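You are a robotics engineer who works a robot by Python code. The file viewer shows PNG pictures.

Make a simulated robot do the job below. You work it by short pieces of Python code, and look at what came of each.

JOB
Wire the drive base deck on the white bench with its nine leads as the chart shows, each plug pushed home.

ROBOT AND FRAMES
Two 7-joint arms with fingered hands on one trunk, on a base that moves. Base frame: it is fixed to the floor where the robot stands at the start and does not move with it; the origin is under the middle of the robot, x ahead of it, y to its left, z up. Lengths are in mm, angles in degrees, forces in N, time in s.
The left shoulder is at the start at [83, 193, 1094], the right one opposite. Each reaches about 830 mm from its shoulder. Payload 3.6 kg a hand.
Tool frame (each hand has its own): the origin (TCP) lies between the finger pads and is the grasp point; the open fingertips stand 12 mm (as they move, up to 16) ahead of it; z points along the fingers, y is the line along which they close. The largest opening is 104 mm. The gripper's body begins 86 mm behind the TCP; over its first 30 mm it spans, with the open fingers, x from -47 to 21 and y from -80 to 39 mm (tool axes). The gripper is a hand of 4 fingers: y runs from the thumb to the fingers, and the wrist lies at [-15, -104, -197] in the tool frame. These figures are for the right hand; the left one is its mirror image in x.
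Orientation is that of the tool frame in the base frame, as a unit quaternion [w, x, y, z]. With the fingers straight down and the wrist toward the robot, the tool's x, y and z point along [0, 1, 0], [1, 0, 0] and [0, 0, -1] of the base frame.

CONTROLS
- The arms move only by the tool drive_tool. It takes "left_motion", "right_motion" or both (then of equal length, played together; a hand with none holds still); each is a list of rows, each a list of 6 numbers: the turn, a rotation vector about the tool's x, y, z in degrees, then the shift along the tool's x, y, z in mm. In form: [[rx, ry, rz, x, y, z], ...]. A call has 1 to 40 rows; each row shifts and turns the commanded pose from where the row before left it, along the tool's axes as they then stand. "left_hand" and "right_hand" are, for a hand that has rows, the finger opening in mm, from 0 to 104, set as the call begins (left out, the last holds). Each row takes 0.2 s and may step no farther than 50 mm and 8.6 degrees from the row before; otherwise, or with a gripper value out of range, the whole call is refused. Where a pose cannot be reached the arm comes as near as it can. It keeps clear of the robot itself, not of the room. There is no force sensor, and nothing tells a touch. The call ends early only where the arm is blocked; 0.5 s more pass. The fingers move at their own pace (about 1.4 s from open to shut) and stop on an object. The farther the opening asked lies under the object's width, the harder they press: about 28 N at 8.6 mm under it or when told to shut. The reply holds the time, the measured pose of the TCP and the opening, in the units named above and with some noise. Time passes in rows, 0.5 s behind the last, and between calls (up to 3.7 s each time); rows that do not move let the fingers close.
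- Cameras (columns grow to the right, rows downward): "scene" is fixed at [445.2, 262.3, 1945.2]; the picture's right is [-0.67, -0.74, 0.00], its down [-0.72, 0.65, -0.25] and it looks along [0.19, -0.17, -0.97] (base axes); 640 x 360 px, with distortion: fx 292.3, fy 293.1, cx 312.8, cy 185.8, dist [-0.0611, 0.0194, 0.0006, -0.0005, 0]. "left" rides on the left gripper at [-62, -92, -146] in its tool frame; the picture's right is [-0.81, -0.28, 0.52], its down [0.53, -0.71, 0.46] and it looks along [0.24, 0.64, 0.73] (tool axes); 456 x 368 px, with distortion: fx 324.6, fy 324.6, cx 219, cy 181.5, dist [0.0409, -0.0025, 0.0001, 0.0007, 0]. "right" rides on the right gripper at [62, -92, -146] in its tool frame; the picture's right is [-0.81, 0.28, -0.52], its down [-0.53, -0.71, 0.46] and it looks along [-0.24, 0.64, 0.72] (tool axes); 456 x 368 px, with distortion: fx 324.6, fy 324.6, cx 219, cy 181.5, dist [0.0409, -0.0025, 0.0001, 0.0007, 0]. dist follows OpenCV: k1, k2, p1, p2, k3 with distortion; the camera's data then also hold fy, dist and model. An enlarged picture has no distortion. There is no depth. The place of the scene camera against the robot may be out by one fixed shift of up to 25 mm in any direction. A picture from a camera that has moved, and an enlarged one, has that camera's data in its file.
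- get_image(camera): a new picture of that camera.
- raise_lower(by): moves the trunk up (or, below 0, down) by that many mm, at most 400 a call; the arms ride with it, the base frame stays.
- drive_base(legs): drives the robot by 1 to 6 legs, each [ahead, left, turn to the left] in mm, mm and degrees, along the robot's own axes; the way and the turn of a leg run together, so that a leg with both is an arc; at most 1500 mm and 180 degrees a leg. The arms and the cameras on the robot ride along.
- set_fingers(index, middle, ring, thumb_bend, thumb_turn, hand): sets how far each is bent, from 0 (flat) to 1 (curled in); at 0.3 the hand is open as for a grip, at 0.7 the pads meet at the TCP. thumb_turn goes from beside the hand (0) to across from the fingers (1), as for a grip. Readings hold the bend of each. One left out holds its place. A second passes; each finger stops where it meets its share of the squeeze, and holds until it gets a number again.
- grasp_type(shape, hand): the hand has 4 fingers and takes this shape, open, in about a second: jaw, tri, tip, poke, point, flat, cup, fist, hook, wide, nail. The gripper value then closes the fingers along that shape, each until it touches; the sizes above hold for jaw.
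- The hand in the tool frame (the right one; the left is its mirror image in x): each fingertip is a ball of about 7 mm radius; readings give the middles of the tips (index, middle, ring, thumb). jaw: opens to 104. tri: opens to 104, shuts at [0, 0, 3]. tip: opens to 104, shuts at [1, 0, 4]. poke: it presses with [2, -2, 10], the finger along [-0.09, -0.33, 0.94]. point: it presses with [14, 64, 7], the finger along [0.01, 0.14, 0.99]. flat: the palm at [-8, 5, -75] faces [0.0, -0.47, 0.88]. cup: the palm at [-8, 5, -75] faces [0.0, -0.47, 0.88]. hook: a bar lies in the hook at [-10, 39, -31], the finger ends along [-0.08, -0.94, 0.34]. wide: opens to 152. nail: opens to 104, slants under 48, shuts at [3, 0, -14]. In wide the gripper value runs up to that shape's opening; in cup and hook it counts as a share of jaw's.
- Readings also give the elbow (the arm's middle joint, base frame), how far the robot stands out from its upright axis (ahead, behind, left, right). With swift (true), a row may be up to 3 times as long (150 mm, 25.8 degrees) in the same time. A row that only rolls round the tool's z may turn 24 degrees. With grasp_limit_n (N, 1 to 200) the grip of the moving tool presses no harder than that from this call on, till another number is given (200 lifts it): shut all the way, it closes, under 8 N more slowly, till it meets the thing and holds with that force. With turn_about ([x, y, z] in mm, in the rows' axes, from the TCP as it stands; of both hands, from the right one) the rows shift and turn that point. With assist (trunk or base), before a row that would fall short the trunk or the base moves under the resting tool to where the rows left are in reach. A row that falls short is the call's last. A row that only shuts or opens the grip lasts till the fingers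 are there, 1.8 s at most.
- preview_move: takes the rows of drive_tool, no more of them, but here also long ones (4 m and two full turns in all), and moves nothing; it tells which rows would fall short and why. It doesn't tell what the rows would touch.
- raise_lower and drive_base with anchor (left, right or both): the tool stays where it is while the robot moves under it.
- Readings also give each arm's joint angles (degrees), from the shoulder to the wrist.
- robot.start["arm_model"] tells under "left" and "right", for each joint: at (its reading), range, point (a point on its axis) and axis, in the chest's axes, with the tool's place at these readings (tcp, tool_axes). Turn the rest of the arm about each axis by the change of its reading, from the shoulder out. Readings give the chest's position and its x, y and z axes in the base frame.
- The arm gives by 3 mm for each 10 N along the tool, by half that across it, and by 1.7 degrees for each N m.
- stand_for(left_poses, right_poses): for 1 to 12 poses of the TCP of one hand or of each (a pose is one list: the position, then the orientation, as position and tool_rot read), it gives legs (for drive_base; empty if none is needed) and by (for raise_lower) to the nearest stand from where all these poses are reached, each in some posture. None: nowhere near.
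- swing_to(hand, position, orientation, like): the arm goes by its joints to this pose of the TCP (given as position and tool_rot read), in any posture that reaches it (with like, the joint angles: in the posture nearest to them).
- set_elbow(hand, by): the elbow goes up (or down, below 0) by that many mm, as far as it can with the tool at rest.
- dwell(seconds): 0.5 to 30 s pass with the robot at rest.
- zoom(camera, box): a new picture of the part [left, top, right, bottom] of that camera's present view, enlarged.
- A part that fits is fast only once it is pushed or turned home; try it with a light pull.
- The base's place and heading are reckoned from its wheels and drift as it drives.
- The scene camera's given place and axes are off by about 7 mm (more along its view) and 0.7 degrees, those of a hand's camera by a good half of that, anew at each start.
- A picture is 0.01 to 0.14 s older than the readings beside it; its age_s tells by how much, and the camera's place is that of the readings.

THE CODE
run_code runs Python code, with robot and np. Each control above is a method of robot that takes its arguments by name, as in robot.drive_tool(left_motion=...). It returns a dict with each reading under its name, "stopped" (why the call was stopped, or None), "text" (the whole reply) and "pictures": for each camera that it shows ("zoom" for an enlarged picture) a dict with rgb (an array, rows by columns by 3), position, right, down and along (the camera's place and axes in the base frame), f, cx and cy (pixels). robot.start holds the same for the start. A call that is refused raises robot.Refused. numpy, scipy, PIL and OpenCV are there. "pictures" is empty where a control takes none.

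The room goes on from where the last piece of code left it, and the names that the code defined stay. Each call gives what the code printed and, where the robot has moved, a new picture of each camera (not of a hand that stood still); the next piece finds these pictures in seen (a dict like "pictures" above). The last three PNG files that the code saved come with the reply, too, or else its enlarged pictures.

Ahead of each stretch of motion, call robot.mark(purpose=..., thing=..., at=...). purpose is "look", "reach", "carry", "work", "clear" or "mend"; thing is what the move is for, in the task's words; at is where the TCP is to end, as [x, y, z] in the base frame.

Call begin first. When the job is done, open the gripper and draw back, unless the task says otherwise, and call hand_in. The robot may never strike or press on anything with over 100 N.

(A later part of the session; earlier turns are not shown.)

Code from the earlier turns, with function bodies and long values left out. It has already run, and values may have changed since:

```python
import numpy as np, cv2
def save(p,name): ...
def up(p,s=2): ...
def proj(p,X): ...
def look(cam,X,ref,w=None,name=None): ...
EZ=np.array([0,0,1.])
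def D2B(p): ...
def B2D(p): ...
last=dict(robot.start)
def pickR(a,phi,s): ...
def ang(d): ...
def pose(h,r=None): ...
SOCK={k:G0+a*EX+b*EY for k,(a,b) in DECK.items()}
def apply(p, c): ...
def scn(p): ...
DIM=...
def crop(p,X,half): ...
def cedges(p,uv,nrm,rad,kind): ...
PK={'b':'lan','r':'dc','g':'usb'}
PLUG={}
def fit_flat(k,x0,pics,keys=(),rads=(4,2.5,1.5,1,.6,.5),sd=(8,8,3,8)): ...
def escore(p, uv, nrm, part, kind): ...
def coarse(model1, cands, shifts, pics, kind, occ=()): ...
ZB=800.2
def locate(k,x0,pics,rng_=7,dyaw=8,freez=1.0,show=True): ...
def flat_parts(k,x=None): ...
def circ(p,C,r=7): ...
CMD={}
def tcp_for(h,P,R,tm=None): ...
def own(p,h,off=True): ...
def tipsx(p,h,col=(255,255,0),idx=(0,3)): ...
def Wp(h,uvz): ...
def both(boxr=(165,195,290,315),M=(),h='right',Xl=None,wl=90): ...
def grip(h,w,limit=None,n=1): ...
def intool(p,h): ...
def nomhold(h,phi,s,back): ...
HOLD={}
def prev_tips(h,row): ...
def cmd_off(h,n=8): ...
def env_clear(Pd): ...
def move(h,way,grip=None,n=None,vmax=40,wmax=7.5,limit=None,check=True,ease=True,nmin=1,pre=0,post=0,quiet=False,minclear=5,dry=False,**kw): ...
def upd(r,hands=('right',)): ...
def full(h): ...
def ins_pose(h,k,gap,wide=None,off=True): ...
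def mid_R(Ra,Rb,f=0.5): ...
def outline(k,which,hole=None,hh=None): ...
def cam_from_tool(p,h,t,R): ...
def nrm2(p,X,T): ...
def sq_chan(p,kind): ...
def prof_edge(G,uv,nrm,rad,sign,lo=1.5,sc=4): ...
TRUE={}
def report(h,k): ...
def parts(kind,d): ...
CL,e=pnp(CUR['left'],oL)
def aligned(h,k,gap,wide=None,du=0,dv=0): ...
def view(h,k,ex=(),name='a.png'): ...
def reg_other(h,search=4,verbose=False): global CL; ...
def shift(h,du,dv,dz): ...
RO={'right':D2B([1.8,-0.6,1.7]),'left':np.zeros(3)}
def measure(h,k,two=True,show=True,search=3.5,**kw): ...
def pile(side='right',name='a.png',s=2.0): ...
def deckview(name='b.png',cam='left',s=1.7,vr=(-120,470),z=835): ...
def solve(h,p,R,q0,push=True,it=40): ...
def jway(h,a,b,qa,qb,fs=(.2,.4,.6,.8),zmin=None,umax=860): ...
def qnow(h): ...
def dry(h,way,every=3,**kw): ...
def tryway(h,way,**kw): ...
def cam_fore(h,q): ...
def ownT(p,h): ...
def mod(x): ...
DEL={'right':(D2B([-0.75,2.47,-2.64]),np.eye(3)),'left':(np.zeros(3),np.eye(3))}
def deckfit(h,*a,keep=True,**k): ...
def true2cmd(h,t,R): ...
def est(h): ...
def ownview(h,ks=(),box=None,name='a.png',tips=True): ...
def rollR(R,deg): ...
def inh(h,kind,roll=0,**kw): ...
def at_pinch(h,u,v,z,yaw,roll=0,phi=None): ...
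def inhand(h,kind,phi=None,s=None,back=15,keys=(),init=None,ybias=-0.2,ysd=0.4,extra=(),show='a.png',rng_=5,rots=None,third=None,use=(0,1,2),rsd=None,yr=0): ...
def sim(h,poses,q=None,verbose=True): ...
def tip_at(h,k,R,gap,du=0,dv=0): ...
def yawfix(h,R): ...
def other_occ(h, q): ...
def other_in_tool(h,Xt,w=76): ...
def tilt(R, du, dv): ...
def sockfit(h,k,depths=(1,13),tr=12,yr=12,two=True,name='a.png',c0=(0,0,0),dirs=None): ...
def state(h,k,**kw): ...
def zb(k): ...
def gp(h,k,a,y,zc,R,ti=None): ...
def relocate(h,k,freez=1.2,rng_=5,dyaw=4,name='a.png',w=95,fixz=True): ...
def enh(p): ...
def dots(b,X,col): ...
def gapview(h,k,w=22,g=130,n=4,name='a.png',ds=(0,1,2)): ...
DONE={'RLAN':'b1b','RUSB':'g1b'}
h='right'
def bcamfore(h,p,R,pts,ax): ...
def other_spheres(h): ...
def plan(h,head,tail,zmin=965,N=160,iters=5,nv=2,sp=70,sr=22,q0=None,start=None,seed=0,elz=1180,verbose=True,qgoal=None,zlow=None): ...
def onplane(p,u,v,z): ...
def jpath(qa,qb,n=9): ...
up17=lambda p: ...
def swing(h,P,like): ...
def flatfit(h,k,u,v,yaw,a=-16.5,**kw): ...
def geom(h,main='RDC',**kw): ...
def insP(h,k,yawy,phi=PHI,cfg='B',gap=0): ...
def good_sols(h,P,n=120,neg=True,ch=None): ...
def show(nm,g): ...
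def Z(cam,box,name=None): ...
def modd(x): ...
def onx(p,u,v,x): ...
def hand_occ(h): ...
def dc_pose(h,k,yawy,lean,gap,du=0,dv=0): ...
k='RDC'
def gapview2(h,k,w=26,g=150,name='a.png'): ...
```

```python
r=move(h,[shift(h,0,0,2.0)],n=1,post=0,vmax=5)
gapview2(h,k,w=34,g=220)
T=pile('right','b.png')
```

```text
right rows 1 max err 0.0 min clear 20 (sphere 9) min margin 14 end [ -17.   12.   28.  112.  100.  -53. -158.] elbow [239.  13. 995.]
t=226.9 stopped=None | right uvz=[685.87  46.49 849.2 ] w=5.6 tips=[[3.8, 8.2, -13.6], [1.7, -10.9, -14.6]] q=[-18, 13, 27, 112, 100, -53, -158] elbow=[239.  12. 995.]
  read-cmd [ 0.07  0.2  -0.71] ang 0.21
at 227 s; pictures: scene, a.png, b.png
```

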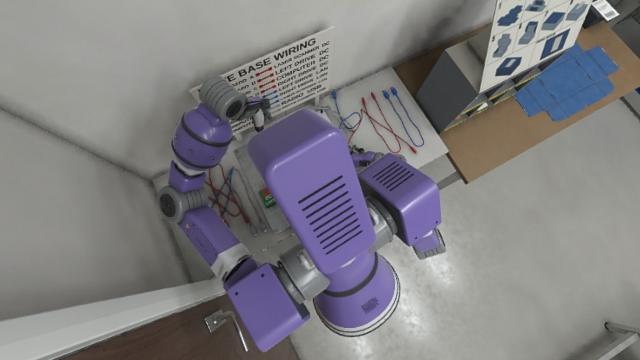

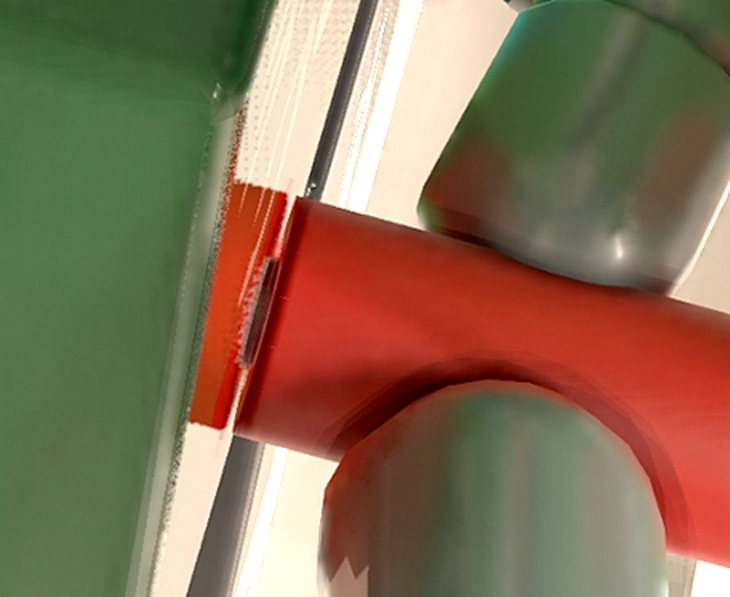

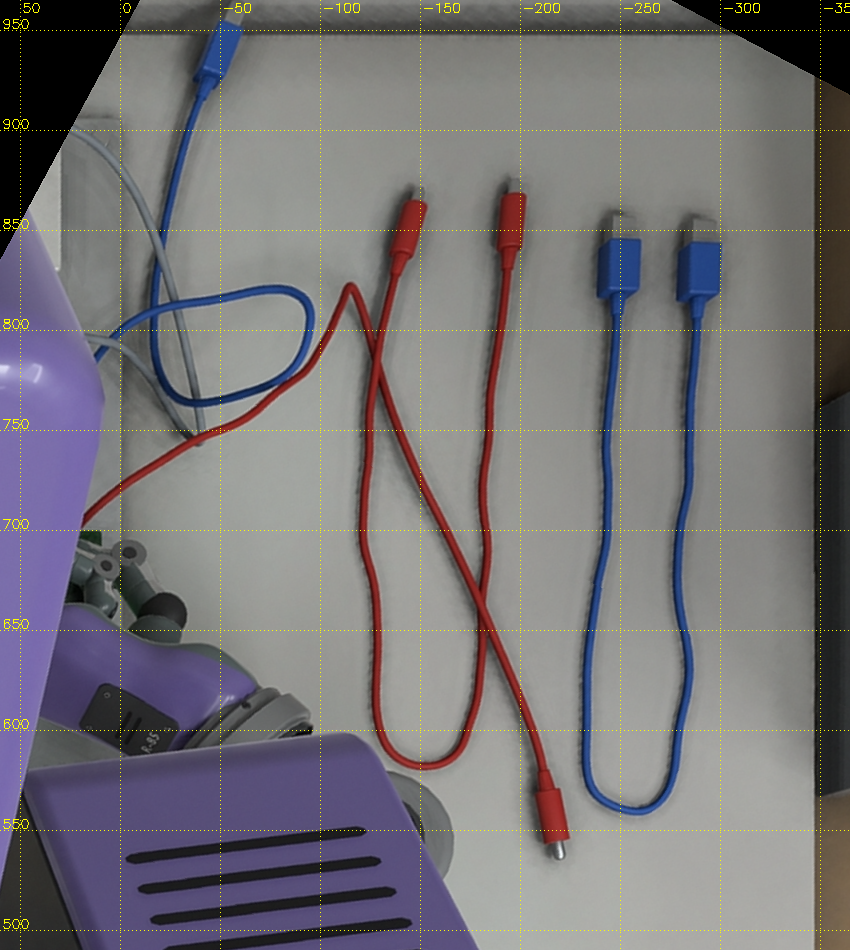

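```python
Hr=dict(HOLD[h])
pics=[scn(look('scene',D2B([555,-215,806]),scn(full('scene')),w=106))]
ims=locate('r2b',(544,-218,188),pics,rng_=5,dyaw=6); save(np.hstack(ims),'a.png')
TN=np.array([3.0,-0.7,-14.5])
for yaw,phi in((188,85),(175,85),(170,80),(165,80),(165,72)):
    show('pick %d %d'%(yaw,phi),good_sols(h,gp(h,'r2b',-14,0,7.5,pickR(ang(yaw),phi,1),ti=TN),200) or good_sols(h,gp(h,'r2b',-14,-30,7.5,pickR(ang(yaw),phi,1),ti=TN),2))
for yy in(0,30,60,90,120):
    for lean in(60,72):
        show('D %d %d'%(yy,lean),good_sols(h,dc_pose(h,'D',yy,lean,-9),200))
```

```text
r2b [ 543.96 -216.76  806.04  191.19] score 0.66 0.68
   pick 188 85 --
   pick 175 85 --
   pick 170 80 --
   pick 165 80 --
   pick 165 72 --
   D 0 60 [-10.   1. -37. 116. -85. -88.  20.] m24 cl20 el[257. 111. 968.]
   D 0 72 [ -6.  -2. -38. 105. -94. -93.  19.] m21 cl4 el[272. 125. 962.]
   D 30 60 [-32.  -4. -21. 126. -90. -39.  15.] m18 cl20 el[ 162.  115. 1035.]
   D 30 72 [ -24.    7.  -32.  117. -101.  -59.   22.] m27 cl10 el[ 198.   67. 1007.]
   D 60 60 [-31.  30. -24. 130. -77. -31.  19.] m14 cl20 el[ 209.  -56. 1056.]
   D 60 72 [ -33.   22.  -22.  123. -110.  -30.   38.] m21 cl10 el[ 185.  -17. 1051.]
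   D 90 60 [ -36.   17.    6.  128.   92.  -28. -154.] m16 cl20 el[ 174.   -9. 1058.]
   D 90 72 [ -24.   56.  -32.  121. -121.  -31.   64.] m23 cl13 el[ 305. -149. 1099.]
   D 120 60 [  54.   79. -108.  120. -139.  -28.  103.] m24 cl20 el[ 464. -183. 1178.]
   D 120 72 --
at 227 s; pictures: a.png
```

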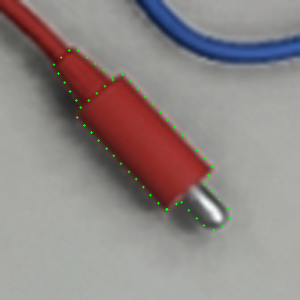

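```python
robot.mark(purpose='clear',thing='red plug in RIGHT DC',at=shift(h,-30,0,10)[0].tolist())
r=move(h,[shift(h,0,0,-2.5)],n=1,grip=24,post=2)
gapview2(h,k,w=34,g=220,name='b.png')
HOLD[h]=None; DONE['RDC']='r2a'; PLUG.pop('r2a',None)
DEL[h]=(D2B([1.5,1.0,-0.5]),np.eye(3))
t0,R0=CMD[h]; Rn=pickR(ang(150),86,1)
Pn=gp(h,'r2b',-19,0,8.5,Rn,ti=TN)
way=[(t0-R0[:,2]*32+EZ*6,R0),(D2B([610,-70,885]),mid_R(R0,Rn,0.45)),(Pn[0]+D2B([5,12,50]),Rn),(Pn[0]+EZ*20,Rn)]
dry(h,way+[Pn])
```

```text
right rows 1 max err 0.0 min clear 17 (sphere 9) min margin 14 end [ -17.   12.   28.  112.  100.  -54. -158.] elbow [240.  14. 994.]
t=227.9 stopped=None | right uvz=[684.96  44.81 846.6 ] w=21.8 tips=[[2.9, 16.2, -14.7], [2.8, -21.1, -14.5]] q=[-18, 13, 28, 112, 100, -53, -159] elbow=[239.  13. 994.]
  read-cmd [-0.84 -1.48 -0.81] ang 0.22
right rows 14 max err 0.0 min clear 13 (sphere 6) min margin 14 end [ -21.   53.   33.   70.  105.  -78. -102.] elbow [ 324. -156. 1102.]
[669.  47. 859.] [ -21.   11.   29.  116.  100.  -54. -158.] 0.0 29 [ 222.   17. 1003.]
[624.  -6. 881.] [ -31.   19.   39.  123.   99.  -55. -132.] 0.0 69 [ 195.  -29. 1048.]
[604. -89. 884.] [ -34.   31.   48.  115.  101.  -64. -109.] 0.0 121 [ 217.  -90. 1083.]
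[ 581. -162.  868.] [-33.  43.  50.  98. 103. -75. -97.] 0.0 72 [ 261. -136. 1108.]
[ 563. -214.  815.] [-24.  53.  37.  73. 105. -79. -99.] 0.0 13 [ 316. -159. 1111.]
every row is in reach
at 228 s; pictures: scene, right, b.png
```

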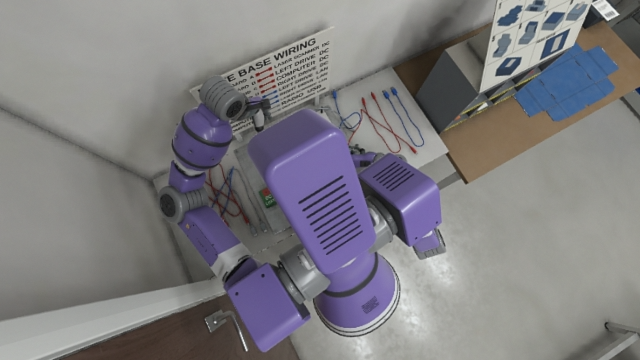

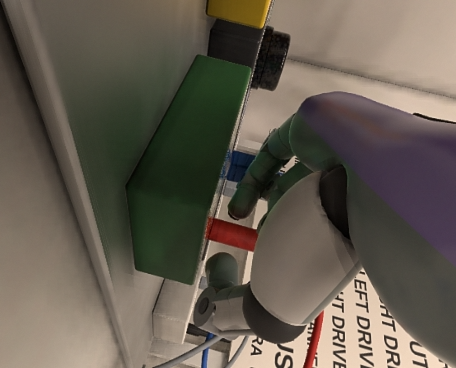

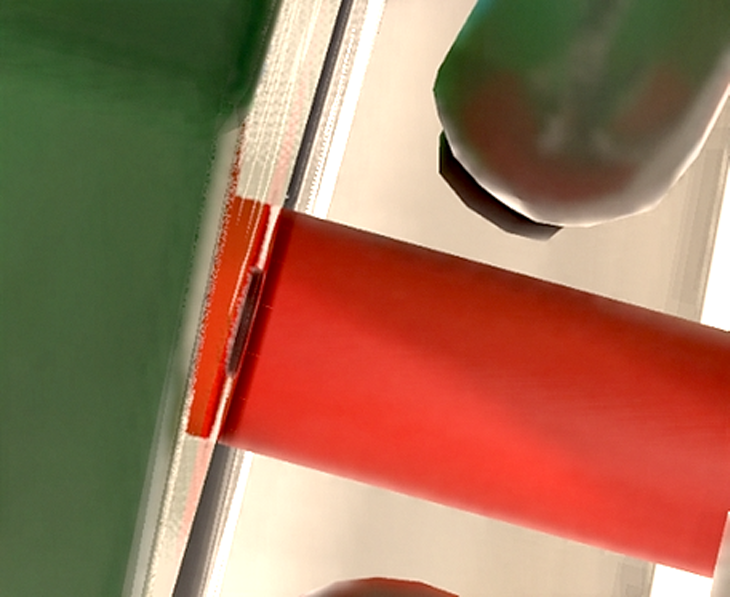

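```python
Rn=pickR(ang(146),91,1)
Pn=gp(h,'r2b',-20,0,8.5,Rn,ti=TN)
way=[(t0-R0[:,2]*32+EZ*6,R0),(D2B([610,-70,885]),mid_R(R0,Rn,0.45)),(Pn[0]+D2B([5,12,50]),Rn),(Pn[0]+EZ*18,Rn)]
robot.mark(purpose='reach',thing='other plug of the red lead, for D',at=Pn[0].tolist())
r=move(h,way[:1],n=2,post=0) if False else None
r=move(h,way,post=1)
r=grip(h,33,n=1)
relocate(h,'r2b',freez=0.7,rng_=4,dyaw=4,fixz=False)
```

```text
right rows 13 max err 0.0 min clear 29 (sphere 9) min margin 14 end [-26.  48.  42.  79. 102. -75. -98.] elbow [ 294. -146. 1100.]
t=231.3 stopped=None | right uvz=[ 562.57 -214.81  812.3 ] w=25.7 tips=[[3.4, 18.3, -12.9], [2.5, -19.9, -14.6]] q=[-31, 52, 39, 78, 108, -70, -100] elbow=[ 294. -159. 1121.]
  read-cmd [-2.6   0.31 -0.45] ang 0.22
t=231.8 stopped=None | right uvz=[ 562.69 -214.88  812.1 ] w=31.6 tips=[[1.6, 23.1, -12.8], [1.5, -23.9, -15.6]] q=[-31, 52, 39, 78, 108, -70, -100] elbow=[ 294. -159. 1121.]
r2b [ 543.11 -216.19  806.36  190.78] dz 0.18 +- 0.33 score 0.74 0.79 tips(a,left,up) [-38.51 -15.31  24.64  -5.43  18.09  27.45]
at 232 s; pictures: scene, right, a.png
```

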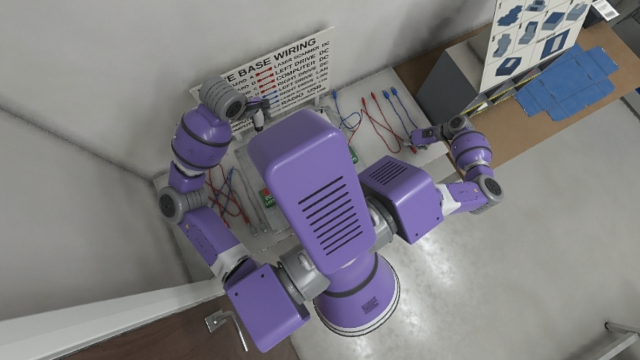

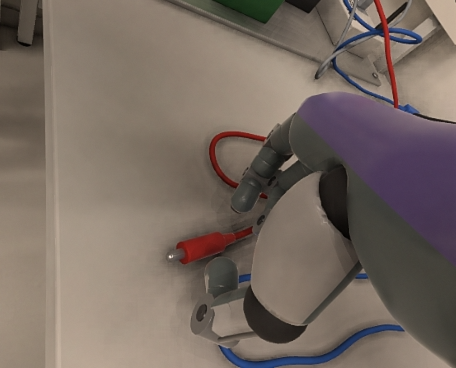

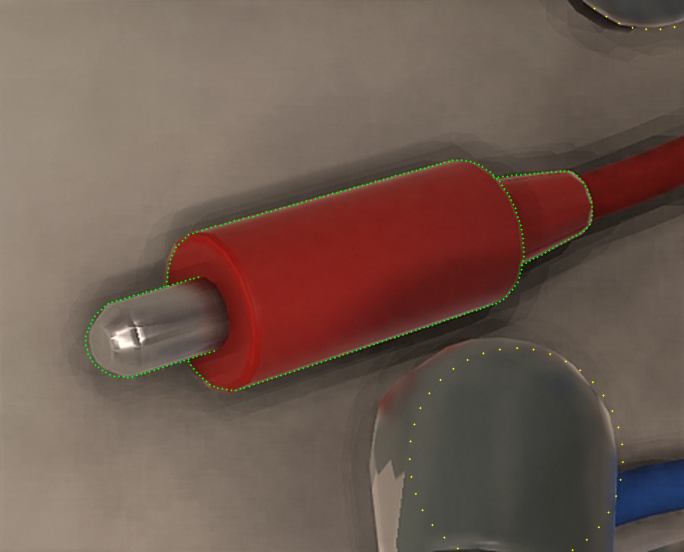

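```python
t0,R0=CMD[h]
r=move(h,[(t0-EZ*16.5,R0)],n=2,post=0)
Rn=pickR(ang(170),73,1); Pn=true2cmd(h,D2B([558,-164,ZB+9.5])-Rn@TN,Rn)
robot.mark(purpose='work',thing='sweep the red plug clear of the cabinet',at=Pn[0].tolist())
r=move(h,[Pn],grip=23,vmax=14,wmax=7,post=0)
PLUG['r2b']=np.array([544,-165,806.2,173.]); relocate(h,'r2b',freez=1.5,rng_=7,dyaw=12,fixz=False)
```

```text
right rows 2 max err 0.0 min clear 34 (sphere 6) min margin 37 end [ -27.   51.   36.   75.  107.  -70. -101.] elbow [ 302. -153. 1111.]
t=232.6 stopped=None | right uvz=[ 563.77 -216.67  794.1 ] w=31.7 tips=[[1.6, 23.1, -12.8], [1.5, -23.9, -15.6]] q=[-28, 51, 36, 75, 108, -69, -102] elbow=[ 302. -154. 1112.]
  read-cmd [-1.4  -1.55 -2.15] ang 0.22
right rows 6 max err 0.0 min clear 19 (sphere 6) min margin 30 end [ -10.   64.    8.   69.  109.  -85. -103.] elbow [ 381. -173. 1124.]
t=234.3 stopped=None | right uvz=[ 556.03 -163.42  794.8 ] w=23.3 tips=[[2.6, 19.1, -13.8], [1.9, -19.5, -15.6]] q=[-10, 63, 10, 70, 108, -86, -103] elbow=[ 382. -171. 1121.]
  read-cmd [ 0.76  0.65 -0.66] ang 0.16
r2b [ 538.85 -172.18  806.31  182.79] dz 0.14 +- 1.00 score 0.38 0.24 tips(a,left,up) [-24.08 -26.51   8.58 -16.7   11.4   10.09]
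at 234 s; pictures: scene, right, a.png
```

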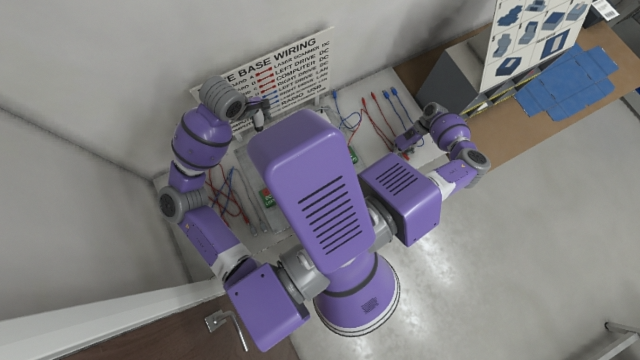

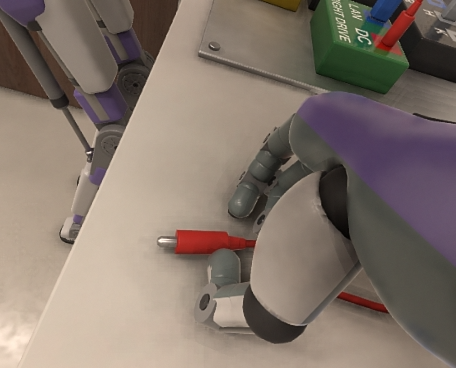

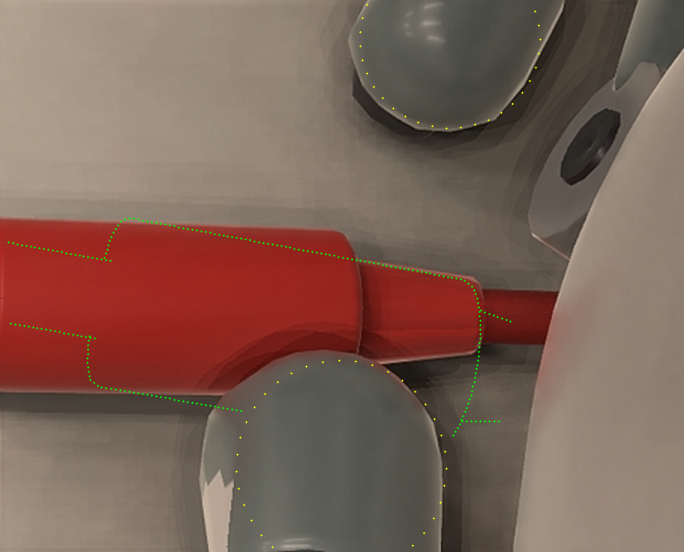

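```python
def seed(h,k,front,rear):
    p=cam_from_tool(full(h),h,*est(h)); z=zb(k)+DIM[PK[k[0]]]['T']/2; a=onplane(p,*front,z); b=onplane(p,*rear,z); PLUG[k]=np.r_[a,np.degrees(np.arctan2(a[1]-b[1],a[0]-b[0]))%360]; print('seed',PLUG[k])
seed(h,'r2b',(177,242),(226,242)); relocate(h,'r2b',freez=1.5,rng_=3,dyaw=4,fixz=False)
for yaw in(180,186): show('pick',good_sols(h,gp(h,'r2b',-15,0,7.5,pickR(ang(yaw),73,1),ti=TN),200))
```

```text
seed [ 530.9  -174.52  806.18  193.92]
r2b [ 530.46 -174.62  806.34  192.25] dz 0.16 +- 0.35 score 0.74 0.76 tips(a,left,up) [-36.83 -22.79   8.55 -23.32  13.39  10.07]
   pick [  -4.   76.  -16.   69.  123.  -78. -116.] m37 cl25 el[ 415. -187. 1167.]
   pick [   5.   78.  -28.   69.  124.  -78. -119.] m37 cl25 el[ 428. -187. 1174.]
at 234 s; pictures: a.png
```

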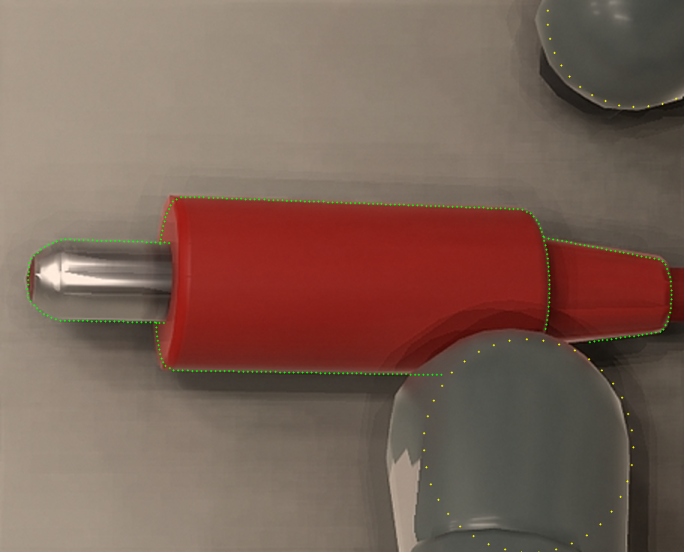

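```python
Rn=pickR(ang(189),74,1); Pn=gp(h,'r2b',-15.5,0,7.3,Rn,ti=TN)
robot.mark(purpose='reach',thing='other plug of the red lead, for D',at=Pn[0].tolist())
r=move(h,[(Pn[0]+EZ*1.5,Rn),Pn],n=4,post=0)
r=grip(h,0,limit=6,n=1)
rots=[(0,b,c) for b in(-4,0,4,8) for c in(-12,-8,-4,0,4)]
inh(h,'dc',phi=74,back=15,rots=rots,show='b.png')
r=grip(h,0,limit=200,n=1)
inh(h,'dc',phi=74,back=15,rots=rots)
```

```text
right rows 4 max err 0.0 min clear 26 (sphere 9) min margin 26 end [  -5.   68.   -2.   70.  106.  -89. -116.] elbow [ 399. -176. 1134.]
t=235.6 stopped=None | right uvz=[ 544.33 -170.55  792.7 ] w=23.3 tips=[[2.6, 19.1, -13.8], [1.9, -19.5, -15.6]] q=[-5, 65, 3, 71, 102, -91, -115] elbow=[ 391. -172. 1123.]
  read-cmd [ 1.44  1.27 -0.53] ang 0.16
t=237.1 stopped=None | right uvz=[ 543.97 -170.33  792.5 ] w=6.8 tips=[[3.5, 9.1, -13.7], [2.8, -12.5, -15.3]] q=[-5, 65, 3, 70, 102, -91, -115] elbow=[ 396. -172. 1121.]
inhand x [ 0.84 -0.53  2.49 -0.    1.8  -5.78] inl 0.86 tip [26.76 -4.68 -5.94] centre-mid [-0.45  2.52] back 15.8
  tips in plug axes [-16.37  11.24  -1.86 -15.26 -10.36  -3.17]
t=237.9 stopped=None | right uvz=[ 543.99 -170.43  792.4 ] w=4.7 tips=[[3.8, 7.7, -13.9], [3.4, -12.0, -16.2]] q=[-5, 65, 3, 70, 102, -91, -115] elbow=[ 396. -172. 1121.]
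inhand x [ 0.47 -0.18  2.15 -0.    0.58 -2.8 ] inl 0.88 tip [26.91 -3.52 -6.39] centre-mid [-0.15  2.15] back 15.5
  tips in plug axes [-15.44  10.01  -1.1  -15.48  -9.71  -3.2 ]
at 238 s; pictures: scene, right, b.png, a.png
```

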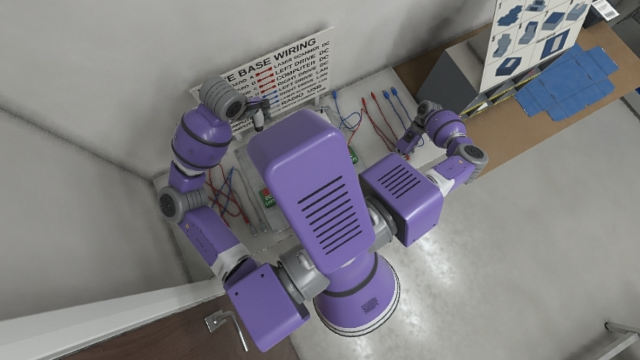

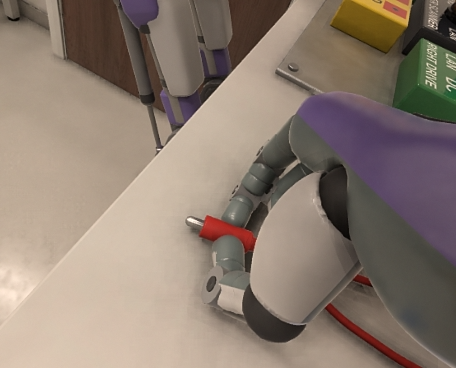

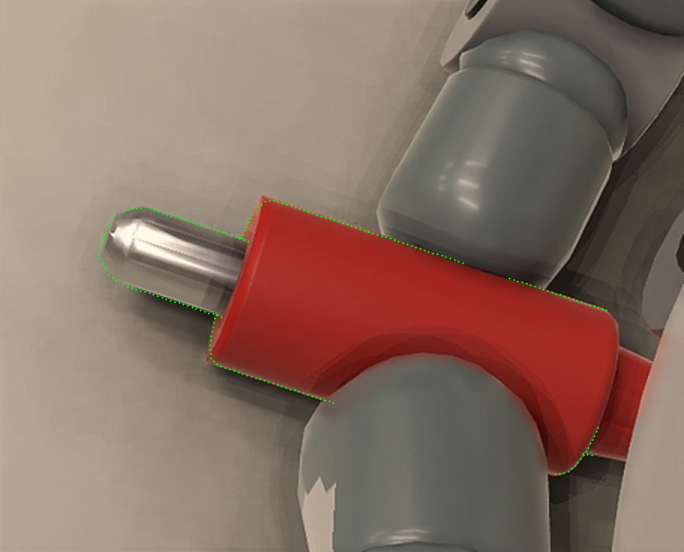

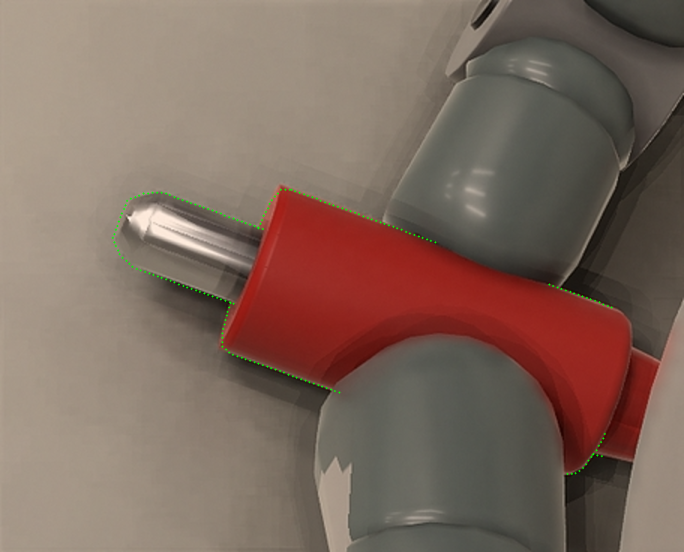

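```python
DEL[h]=(D2B([1.7,1.8,1.2]),np.eye(3)); k='D'; t0,R0=CMD[h]
for yy,lean in((90,64),(100,64),(75,64),(110,62)):
    PA=dc_pose(h,k,yy,lean,12); print(yy,lean,B2D(PA[1]@HOLD[h]['R'][:,0]))
    way=[(t0+D2B([3,5,35]),R0),(D2B([575,-20,895]),mid_R(R0,PA[1],0.6)),(PA[0]+D2B([-3,-15,22]),PA[1]),PA]
    dry(h,way+[(PA[0]+D2B([-5,0,-24]),PA[1])],every=4)
```

```text
90 64 [-0.18 -0.   -0.98]
right rows 15 max err 0.0 min clear 20 (sphere 9) min margin 6 end [ -34.    3.   12.  127.   91.  -40. -163.] elbow [ 158.   61. 1046.]
[ 544. -170.  814.] [ -10.   69.    6.   74.  106.  -90. -114.] 0.0 46 [ 391. -180. 1143.]
[ 560. -108.  878.] [ -39.   52.   46.  106.  104.  -81. -111.] 0.0 106 [ 279. -160. 1144.]
[578.   0. 895.] [ -36.   25.   44.  130.   94.  -67. -120.] 0.0 91 [ 193.  -61. 1080.]
[601. 143. 893.] [ -36.    2.   19.  136.   87.  -46. -153.] 0.0 66 [ 150.   66. 1054.]
every row is in reach
100 64 [-0.18 -0.03 -0.98]
right rows 15 max err 0.0 min clear 20 (sphere 9) min margin 9 end [ -30.    6.   16.  125.   92.  -52. -163.] elbow [ 175.   47. 1032.]
[ 544. -170.  814.] [ -10.   68.    6.   74.  106.  -90. -114.] 0.0 46 [ 391. -180. 1143.]
[ 560. -108.  878.] [ -38.   53.   45.  104.  106.  -83. -114.] 0.0 101 [ 286. -163. 1145.]
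[579.   2. 895.] [ -35.   29.   43.  126.   99.  -71. -126.] 0.0 91 [ 206.  -78. 1082.]
[600. 146. 893.] [ -32.    7.   22.  133.   91.  -55. -154.] 0.0 66 [ 168.   39. 1041.]
every row is in reach
75 64 [-0.18  0.05 -0.98]
right rows 15 max err 0.0 min clear 20 (sphere 9) min margin 2 end [ -38.    6.    1.  129.   93.  -15. -165.] elbow [ 146.   51. 1063.]
[ 544. -170.  814.] [ -11.   69.    6.   74.  106.  -90. -113.] 0.0 47 [ 391. -180. 1143.]
[ 560. -109.  878.] [ -40.   50.   47.  109.  101.  -79. -106.] 0.0 116 [ 270. -156. 1142.]
[578.  -3. 895.] [ -37.   20.   43.  135.   85.  -62. -111.] 0.0 90 [ 177.  -40. 1079.]
[601. 137. 893.] [ -41.   -0.   10.  139.   78.  -26. -147.] 0.0 66 [ 132.   80. 1074.]
every row is in reach
110 62 [-0.2  -0.08 -0.98]
right rows 15 max err 0.0 min clear 21 (sphere 9) min margin 12 end [ -27.   13.   16.  123.   93.  -59. -160.] elbow [ 199.   12. 1024.]
[ 544. -170.  814.] [ -10.   68.    6.   74.  106.  -90. -114.] 0.0 46 [ 391. -180. 1143.]
[ 560. -107.  878.] [ -37.   55.   43.  102.  108.  -84. -117.] 0.0 96 [ 296. -168. 1148.]
[579.   6. 895.] [ -34.   34.   42.  123.  103.  -74. -129.] 0.0 92 [ 225.  -98. 1088.]
[599. 149. 893.] [ -29.   15.   22.  131.   94.  -62. -152.] 0.0 67 [ 194.   -1. 1035.]
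every row is in reach
at 238 s; pictures: scene
```

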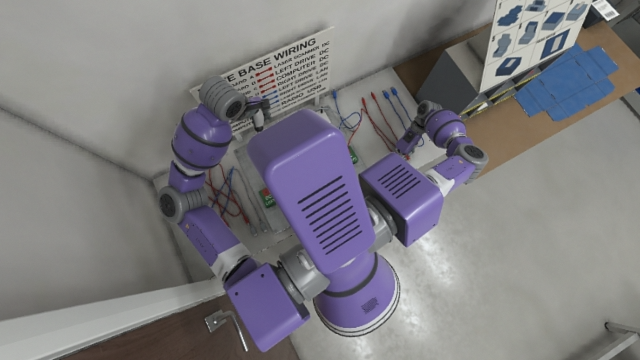

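```python
PA=dc_pose(h,k,110,63,10)
way=[(t0+D2B([3,5,35]),R0),(D2B([575,-20,895]),mid_R(R0,PA[1],0.6)),(PA[0]+D2B([-3,-15,22]),PA[1]),PA]
robot.mark(purpose='carry',thing='red lead plug to D',at=PA[0].tolist())
r=move(h,way,post=1,vmax=35)
inh(h,'dc',phi=74,back=15,rots=[(0,b,c) for b in(-4,0,4,8,12,16) for c in(-8,-4,0,4)],show=None)
e=measure(h,k)
T=pile('right','b.png')
```

```text
right rows 15 max err 0.0 min clear 42 (sphere 9) min margin 13 end [ -27.   13.   18.  127.   93.  -60. -157.] elbow [ 198.   12. 1025.]
t=241.3 stopped=None | right uvz=[601.13 166.33 868.5 ] w=3.6 tips=[[3.9, 7.6, -12.7], [3.7, -10.6, -15.0]] q=[-27, 12, 18, 127, 92, -60, -157] elbow=[ 195.   16. 1027.]
  read-cmd [-1.21  1.29 -0.59] ang 0.24
inhand x [ 1.15 -0.53  3.67 -0.    5.61  1.52] inl 0.84 tip [27.84 -1.39 -5.62] centre-mid [-0.55  3.74] back 15.8
  tips in plug axes [-15.23   9.65  -2.62 -16.32  -8.52  -4.9 ]
deck: true-cmd [-0.05  3.    1.65] true-read [1.16 1.71 2.24] rot [-0.01  0.2  -0.04] [] sd [0.14 0.11 0.04] A:46/48,24/24 B:44/48,24/24 C:20/48,23/24 D:48/48,21/24 SDC:17/32 SLAN:48/48,31/32
  TIP rel D [-2.28  3.42  9.38] front z 18.31 tilt u,v -16.9 -1.5 yaw 109.6
inhand x [ 1.27 -1.16  2.75  0.    3.58  3.04] inl 0.79 tip [28.01 -1.38 -5.63] centre-mid [-1.22  2.81] back 16.0
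  TIP rel D [-2.37  3.41  9.23] front z 18.23 tilt u,v -15.6 0.6 yaw 109.3
at 242 s; pictures: scene, right, a.png, b.png
```

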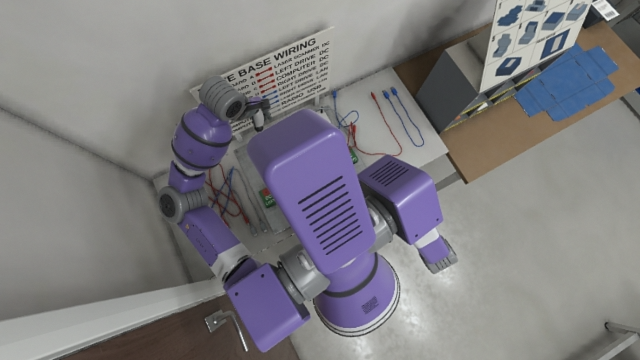

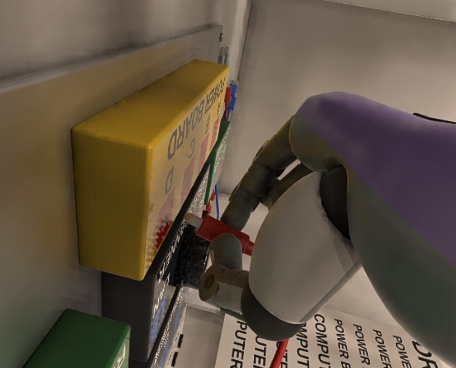

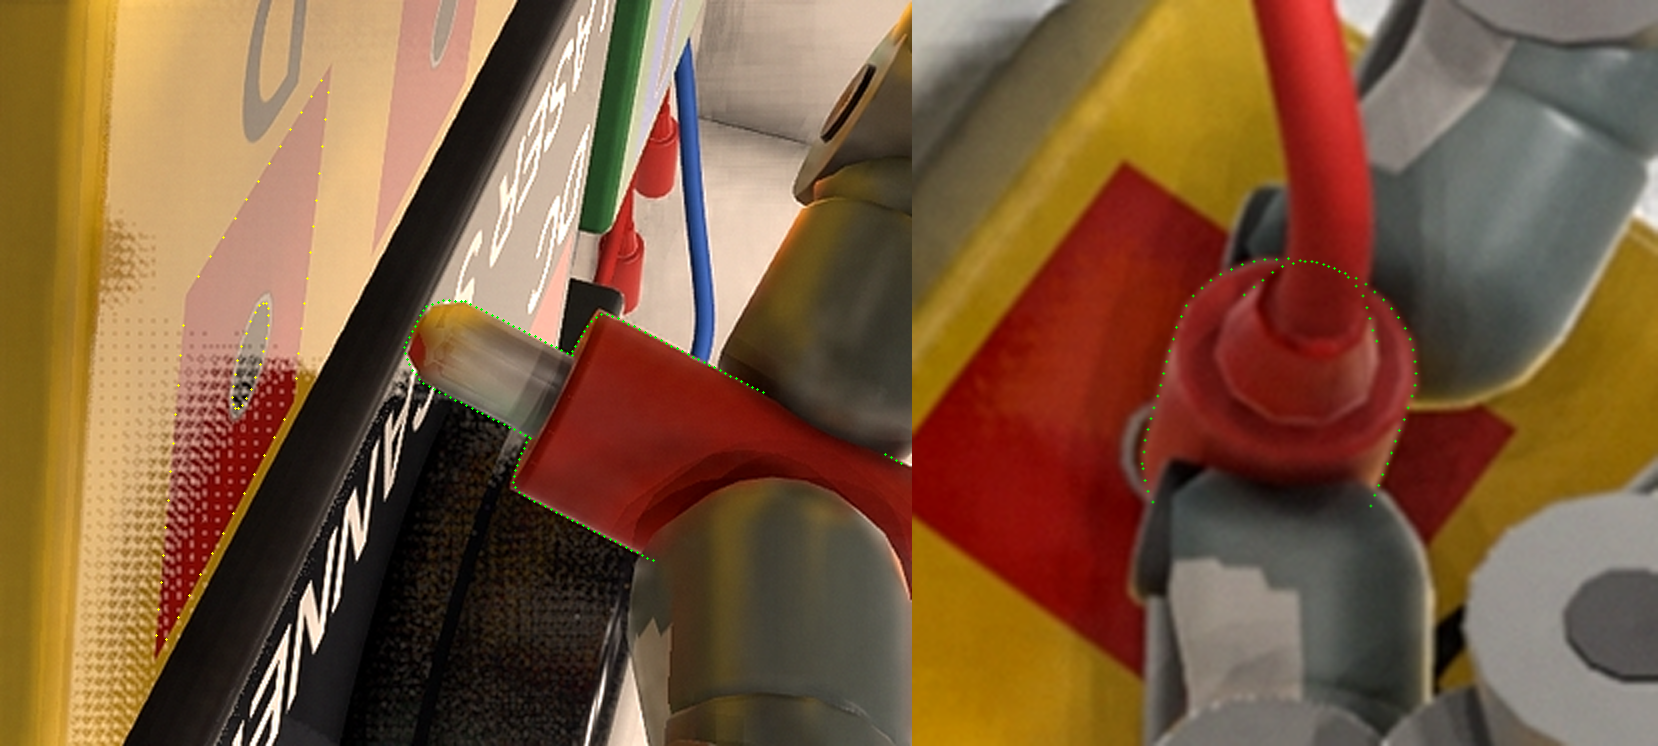

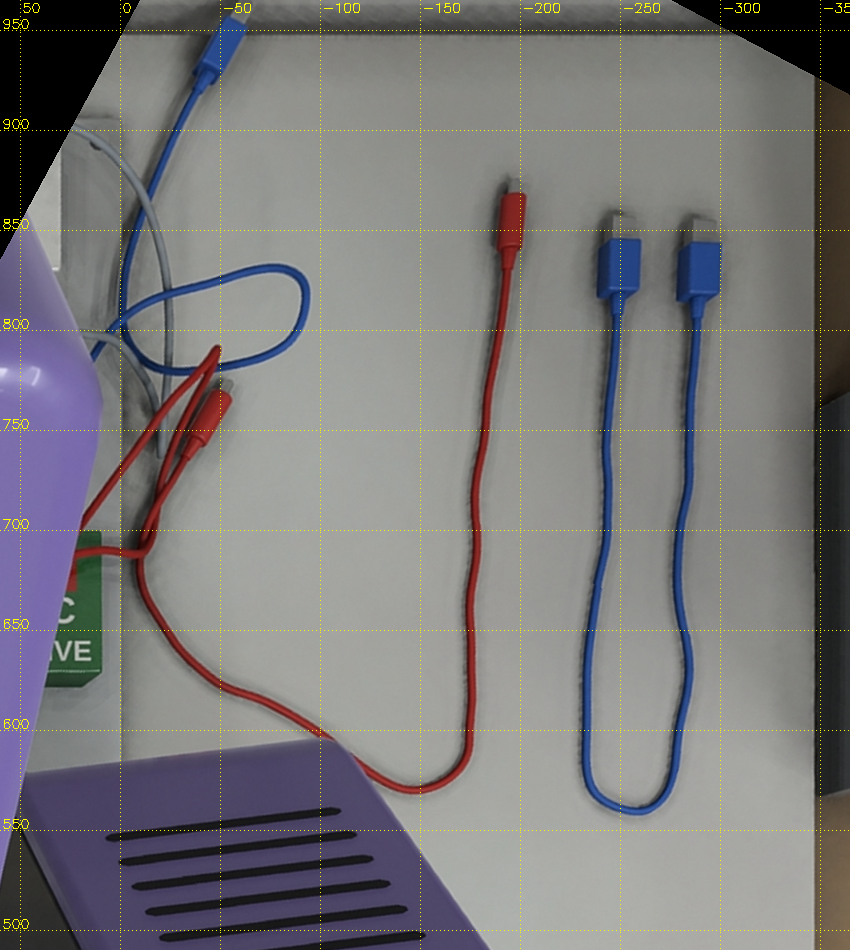

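```python
tt,Rt=TRUE[h]; Rn=tilt(Rt,7.0,0.5); tg=tip_at(h,k,Rn,1.8)
robot.mark(purpose='work',thing='red plug into D',at=(tg[0]-EZ*12).tolist())
tryway(h,[tg,(tg[0]+D2B([-4,0,-17]),tg[1])])
r=move(h,[tg],n=3,post=1)
e=measure(h,k,ysd=0.8)
```

```text
right rows 2 max err 6.6 min clear 14 (sphere 9) min margin 1 end [ -21.   -4.   27.  119.   91.  -77. -171.] elbow [ 204.  100. 1002.]
    every row is in reach
right rows 3 max err 0.0 min clear 29 (sphere 9) min margin 2 end [ -24.    2.   24.  122.   93.  -70. -170.] elbow [ 197.   70. 1011.]
t=242.5 stopped=None | right uvz=[601.27 162.55 863.4 ] w=3.6 tips=[[3.9, 7.6, -12.7], [3.7, -10.6, -15.0]] q=[-28, 12, 17, 123, 100, -58, -171] elbow=[ 192.   10. 1026.]
  read-cmd [-0.57  1.13 -0.17] ang 0.40
deck: true-cmd [1.36 2.43 1.2 ] true-read [1.93 1.3  1.37] rot [-0.07 -0.04 -0.22] [] sd [0.38 0.3  0.04] A:29/48,14/24 B:32/48,11/24 C:2/48,7/24 D:27/48,17/24 SDC:20/34,4/14 SLAN:44/48,27/32
  TIP rel D [ 1.52 -0.79  1.34] front z 10.58 tilt u,v -8.4 0.6 yaw 109.8
inhand x [ 1.24 -1.25  2.63  0.    2.61  3.12] inl 0.76 tip [27.92 -1.43 -5.35] centre-mid [-1.31  2.68] back 16.1
  TIP rel D [ 1.82 -0.73  1.32] front z 10.59 tilt u,v -7.6 1.0 yaw 109.8
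at 243 s; pictures: scene, right, a.png
```

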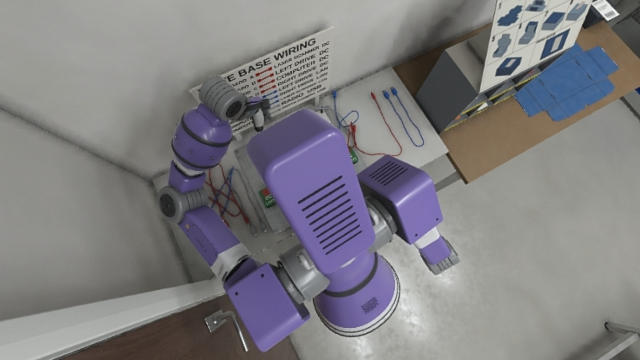

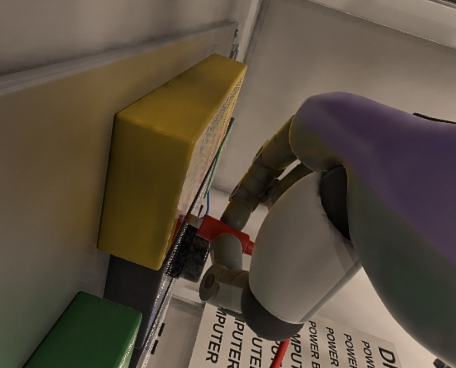

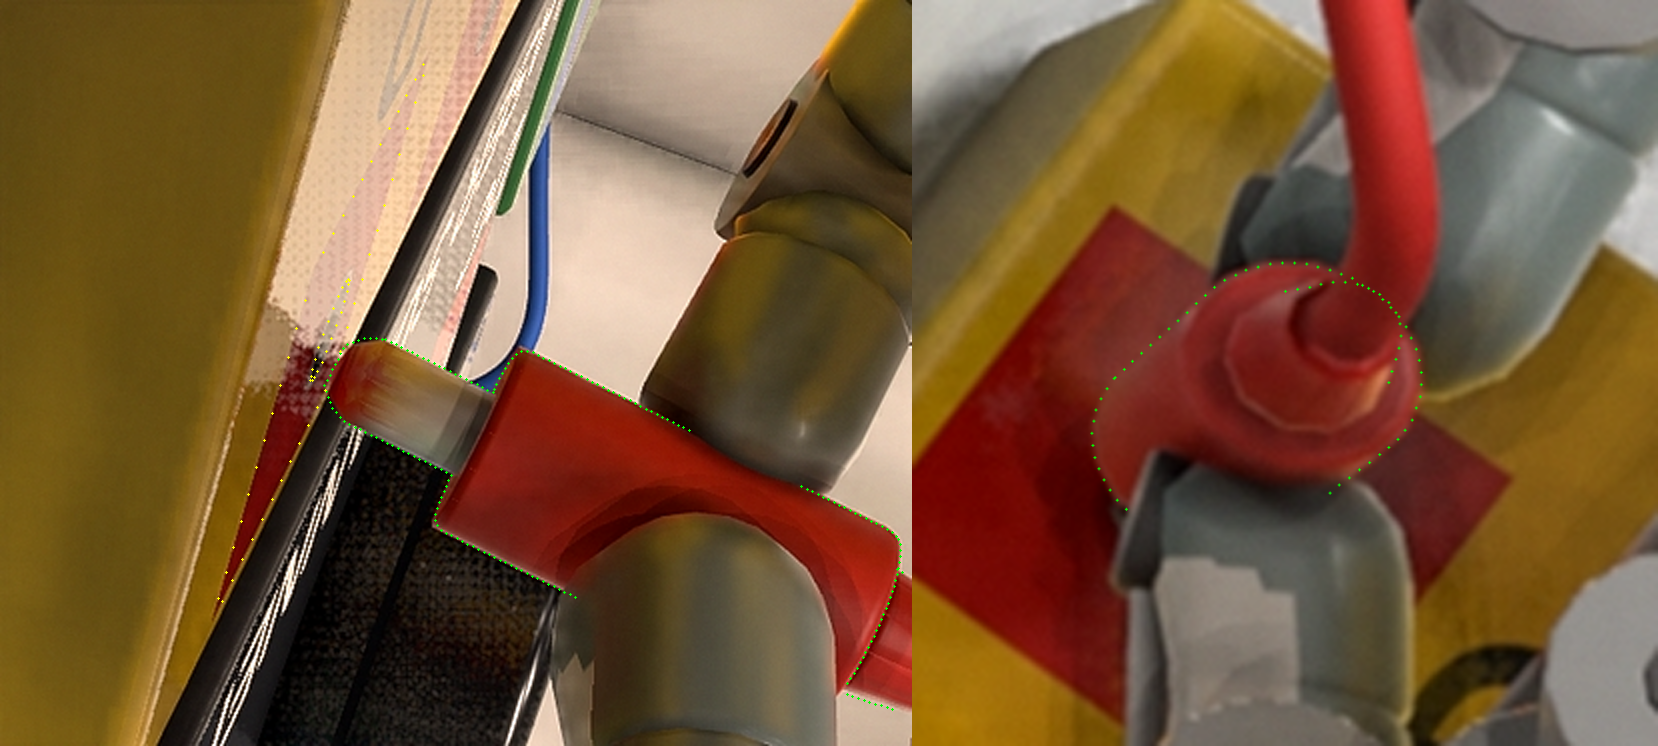

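```python
r=move(h,[shift(h,-1.7,0.8,-0.3),shift(h,-1.9,0.8,-4.8)],n=3,post=0,vmax=3)
t,R=pose(h); gapview2(h,k,w=40,g=220,name='b.png')
e=measure(h,k,ysd=0.8,use=(0,2))
```

```text
right rows 3 max err 0.0 min clear 25 (sphere 9) min margin 2 end [ -23.   -2.   26.  122.   92.  -74. -170.] elbow [ 199.   88. 1004.]
t=243.8 stopped=None | right uvz=[600.16 162.88 858.6 ] w=4.1 tips=[[3.9, 7.6, -12.7], [3.6, -12.7, -15.7]] q=[-28, 12, 17, 122, 99, -58, -172] elbow=[ 191.   17. 1027.]
  read-cmd [ 0.21  0.66 -0.17] ang 0.50
deck: true-cmd [1.03 3.56 2.15] true-read [0.82 2.9  2.32] rot [ 0.01 -0.19 -0.33] [] sd [0.44 0.38 0.04] A:23/48,17/24 B:44/48,15/24 C:36/48,10/24 D:22/45,4/15 SDC:18/35,0/10 SLAN:40/48,24/32
  TIP rel D [-0.42  1.24 -2.52] front z 6.74 tilt u,v -7.6 1.0 yaw 109.7
inhand x [ 0.88 -0.59  3.09  0.    2.59  2.1 ] inl 0.74 tip [27.41 -2.25 -5.35] centre-mid [-0.61  3.12] back 15.7
  TIP rel D [ 0.02  0.52 -2.05] front z 7.23 tilt u,v -7.2 0.0 yaw 109.7
at 244 s; pictures: scene, right, b.png, a.png
```

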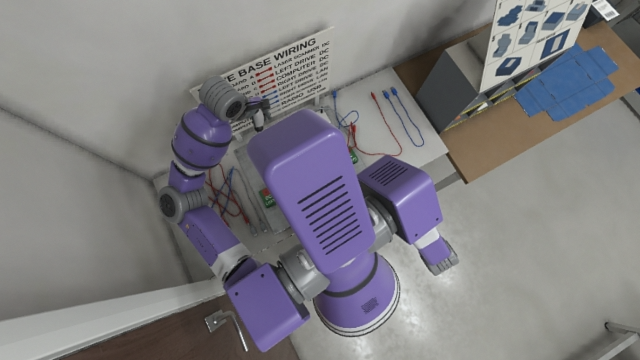

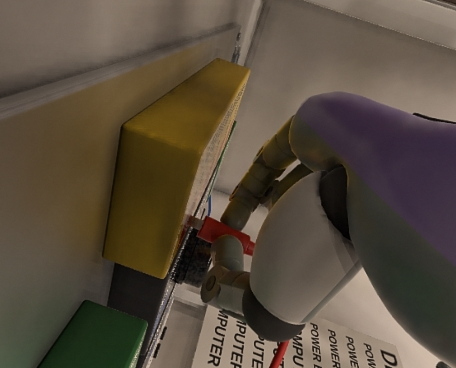

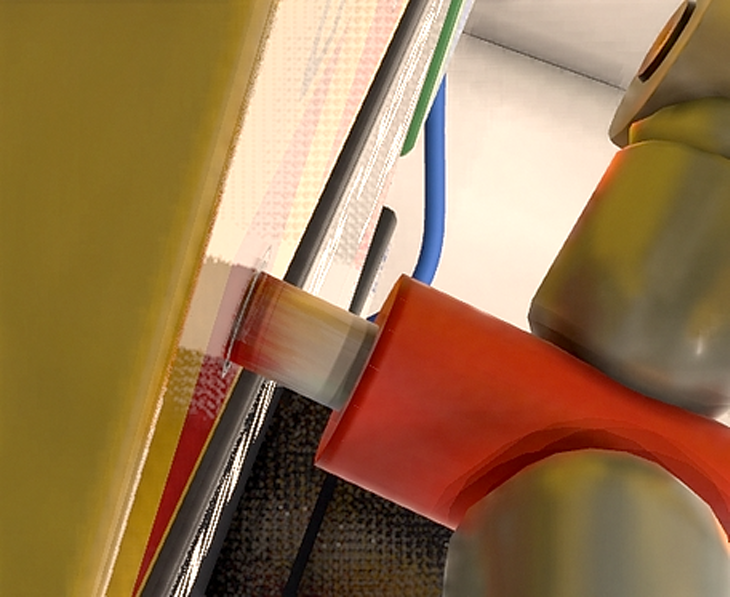

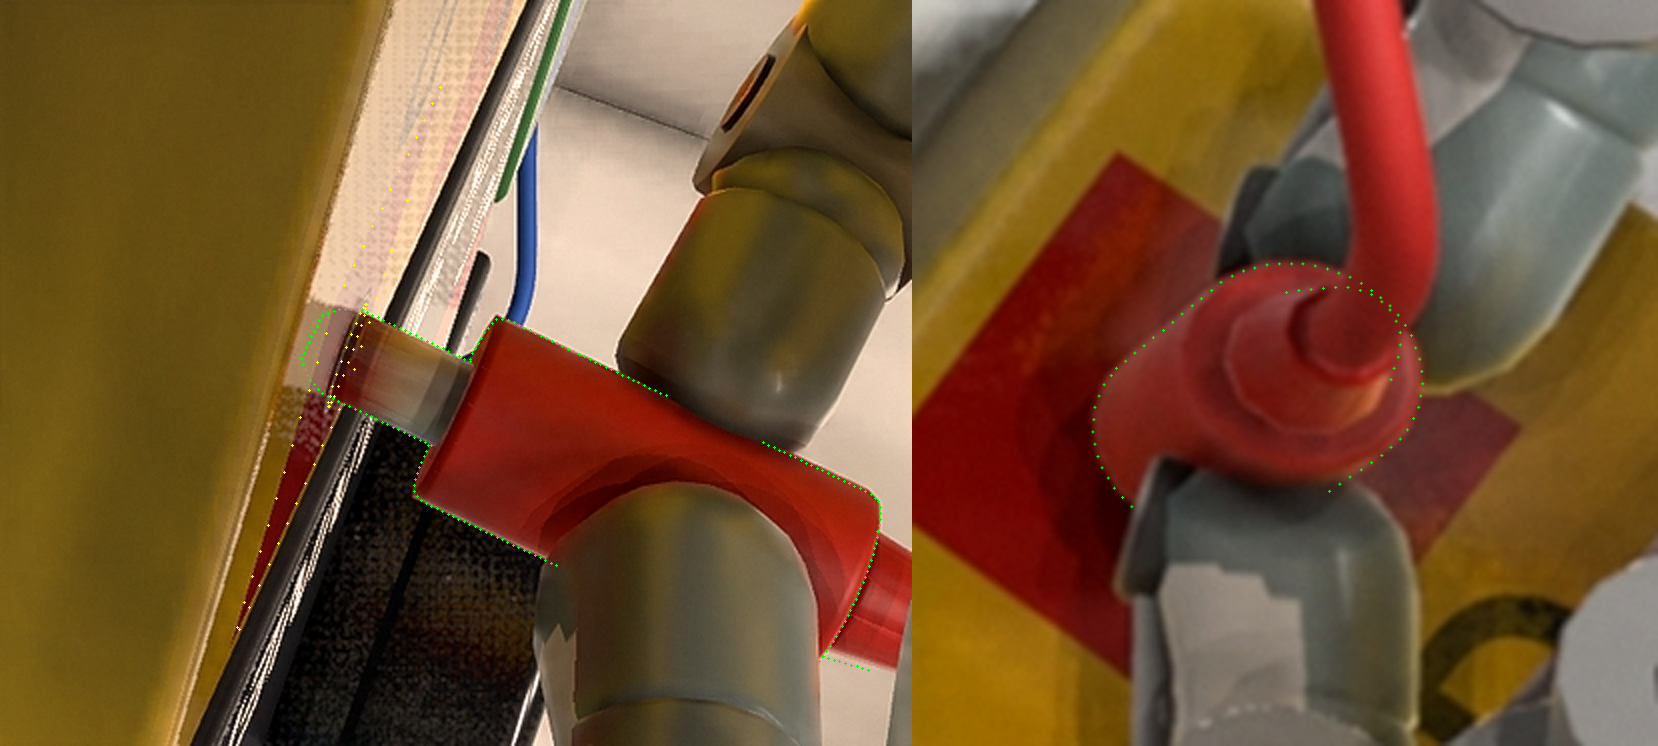

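```python
def turn_about_pinch(h,du,dv,d):
    t0,R0=CMD[h]; mid=np.array(last[h+'_fingertips'])[[0,3]].mean(0); Rn=tilt(R0,du,dv); return (t0+R0@mid+D2B(d)-Rn@mid,Rn)
r=move(h,[turn_about_pinch(h,-1,0,[-2.6,0,-2.0]),turn_about_pinch(h,-2.5,0,[-3.2,-0.3,-7.5])],n=4,post=0,vmax=3)
gapview2(h,k,w=40,g=220,name='b.png')
q=apply(look('left',SOCK[k]+EZ*20,apply(full('left'),CL)),CL); save(up(crop(q,SOCK[k]+EZ*20,25),4),'a.png')
```

```text
right rows 4 max err 0.0 min clear 20 (sphere 9) min margin 2 end [ -24.    1.   24.  121.   92.  -72. -168.] elbow [ 197.   74. 1007.]
t=245.0 stopped=None | right uvz=[597.92 163.96 853.  ] w=3.8 tips=[[3.9, 7.6, -12.7], [0.6, -11.1, -14.3]] q=[-28, 12, 16, 122, 99, -58, -169] elbow=[ 193.   12. 1029.]
  read-cmd [1.24 2.04 2.29] ang 0.36
at 245 s; pictures: scene, right, b.png, a.png
```

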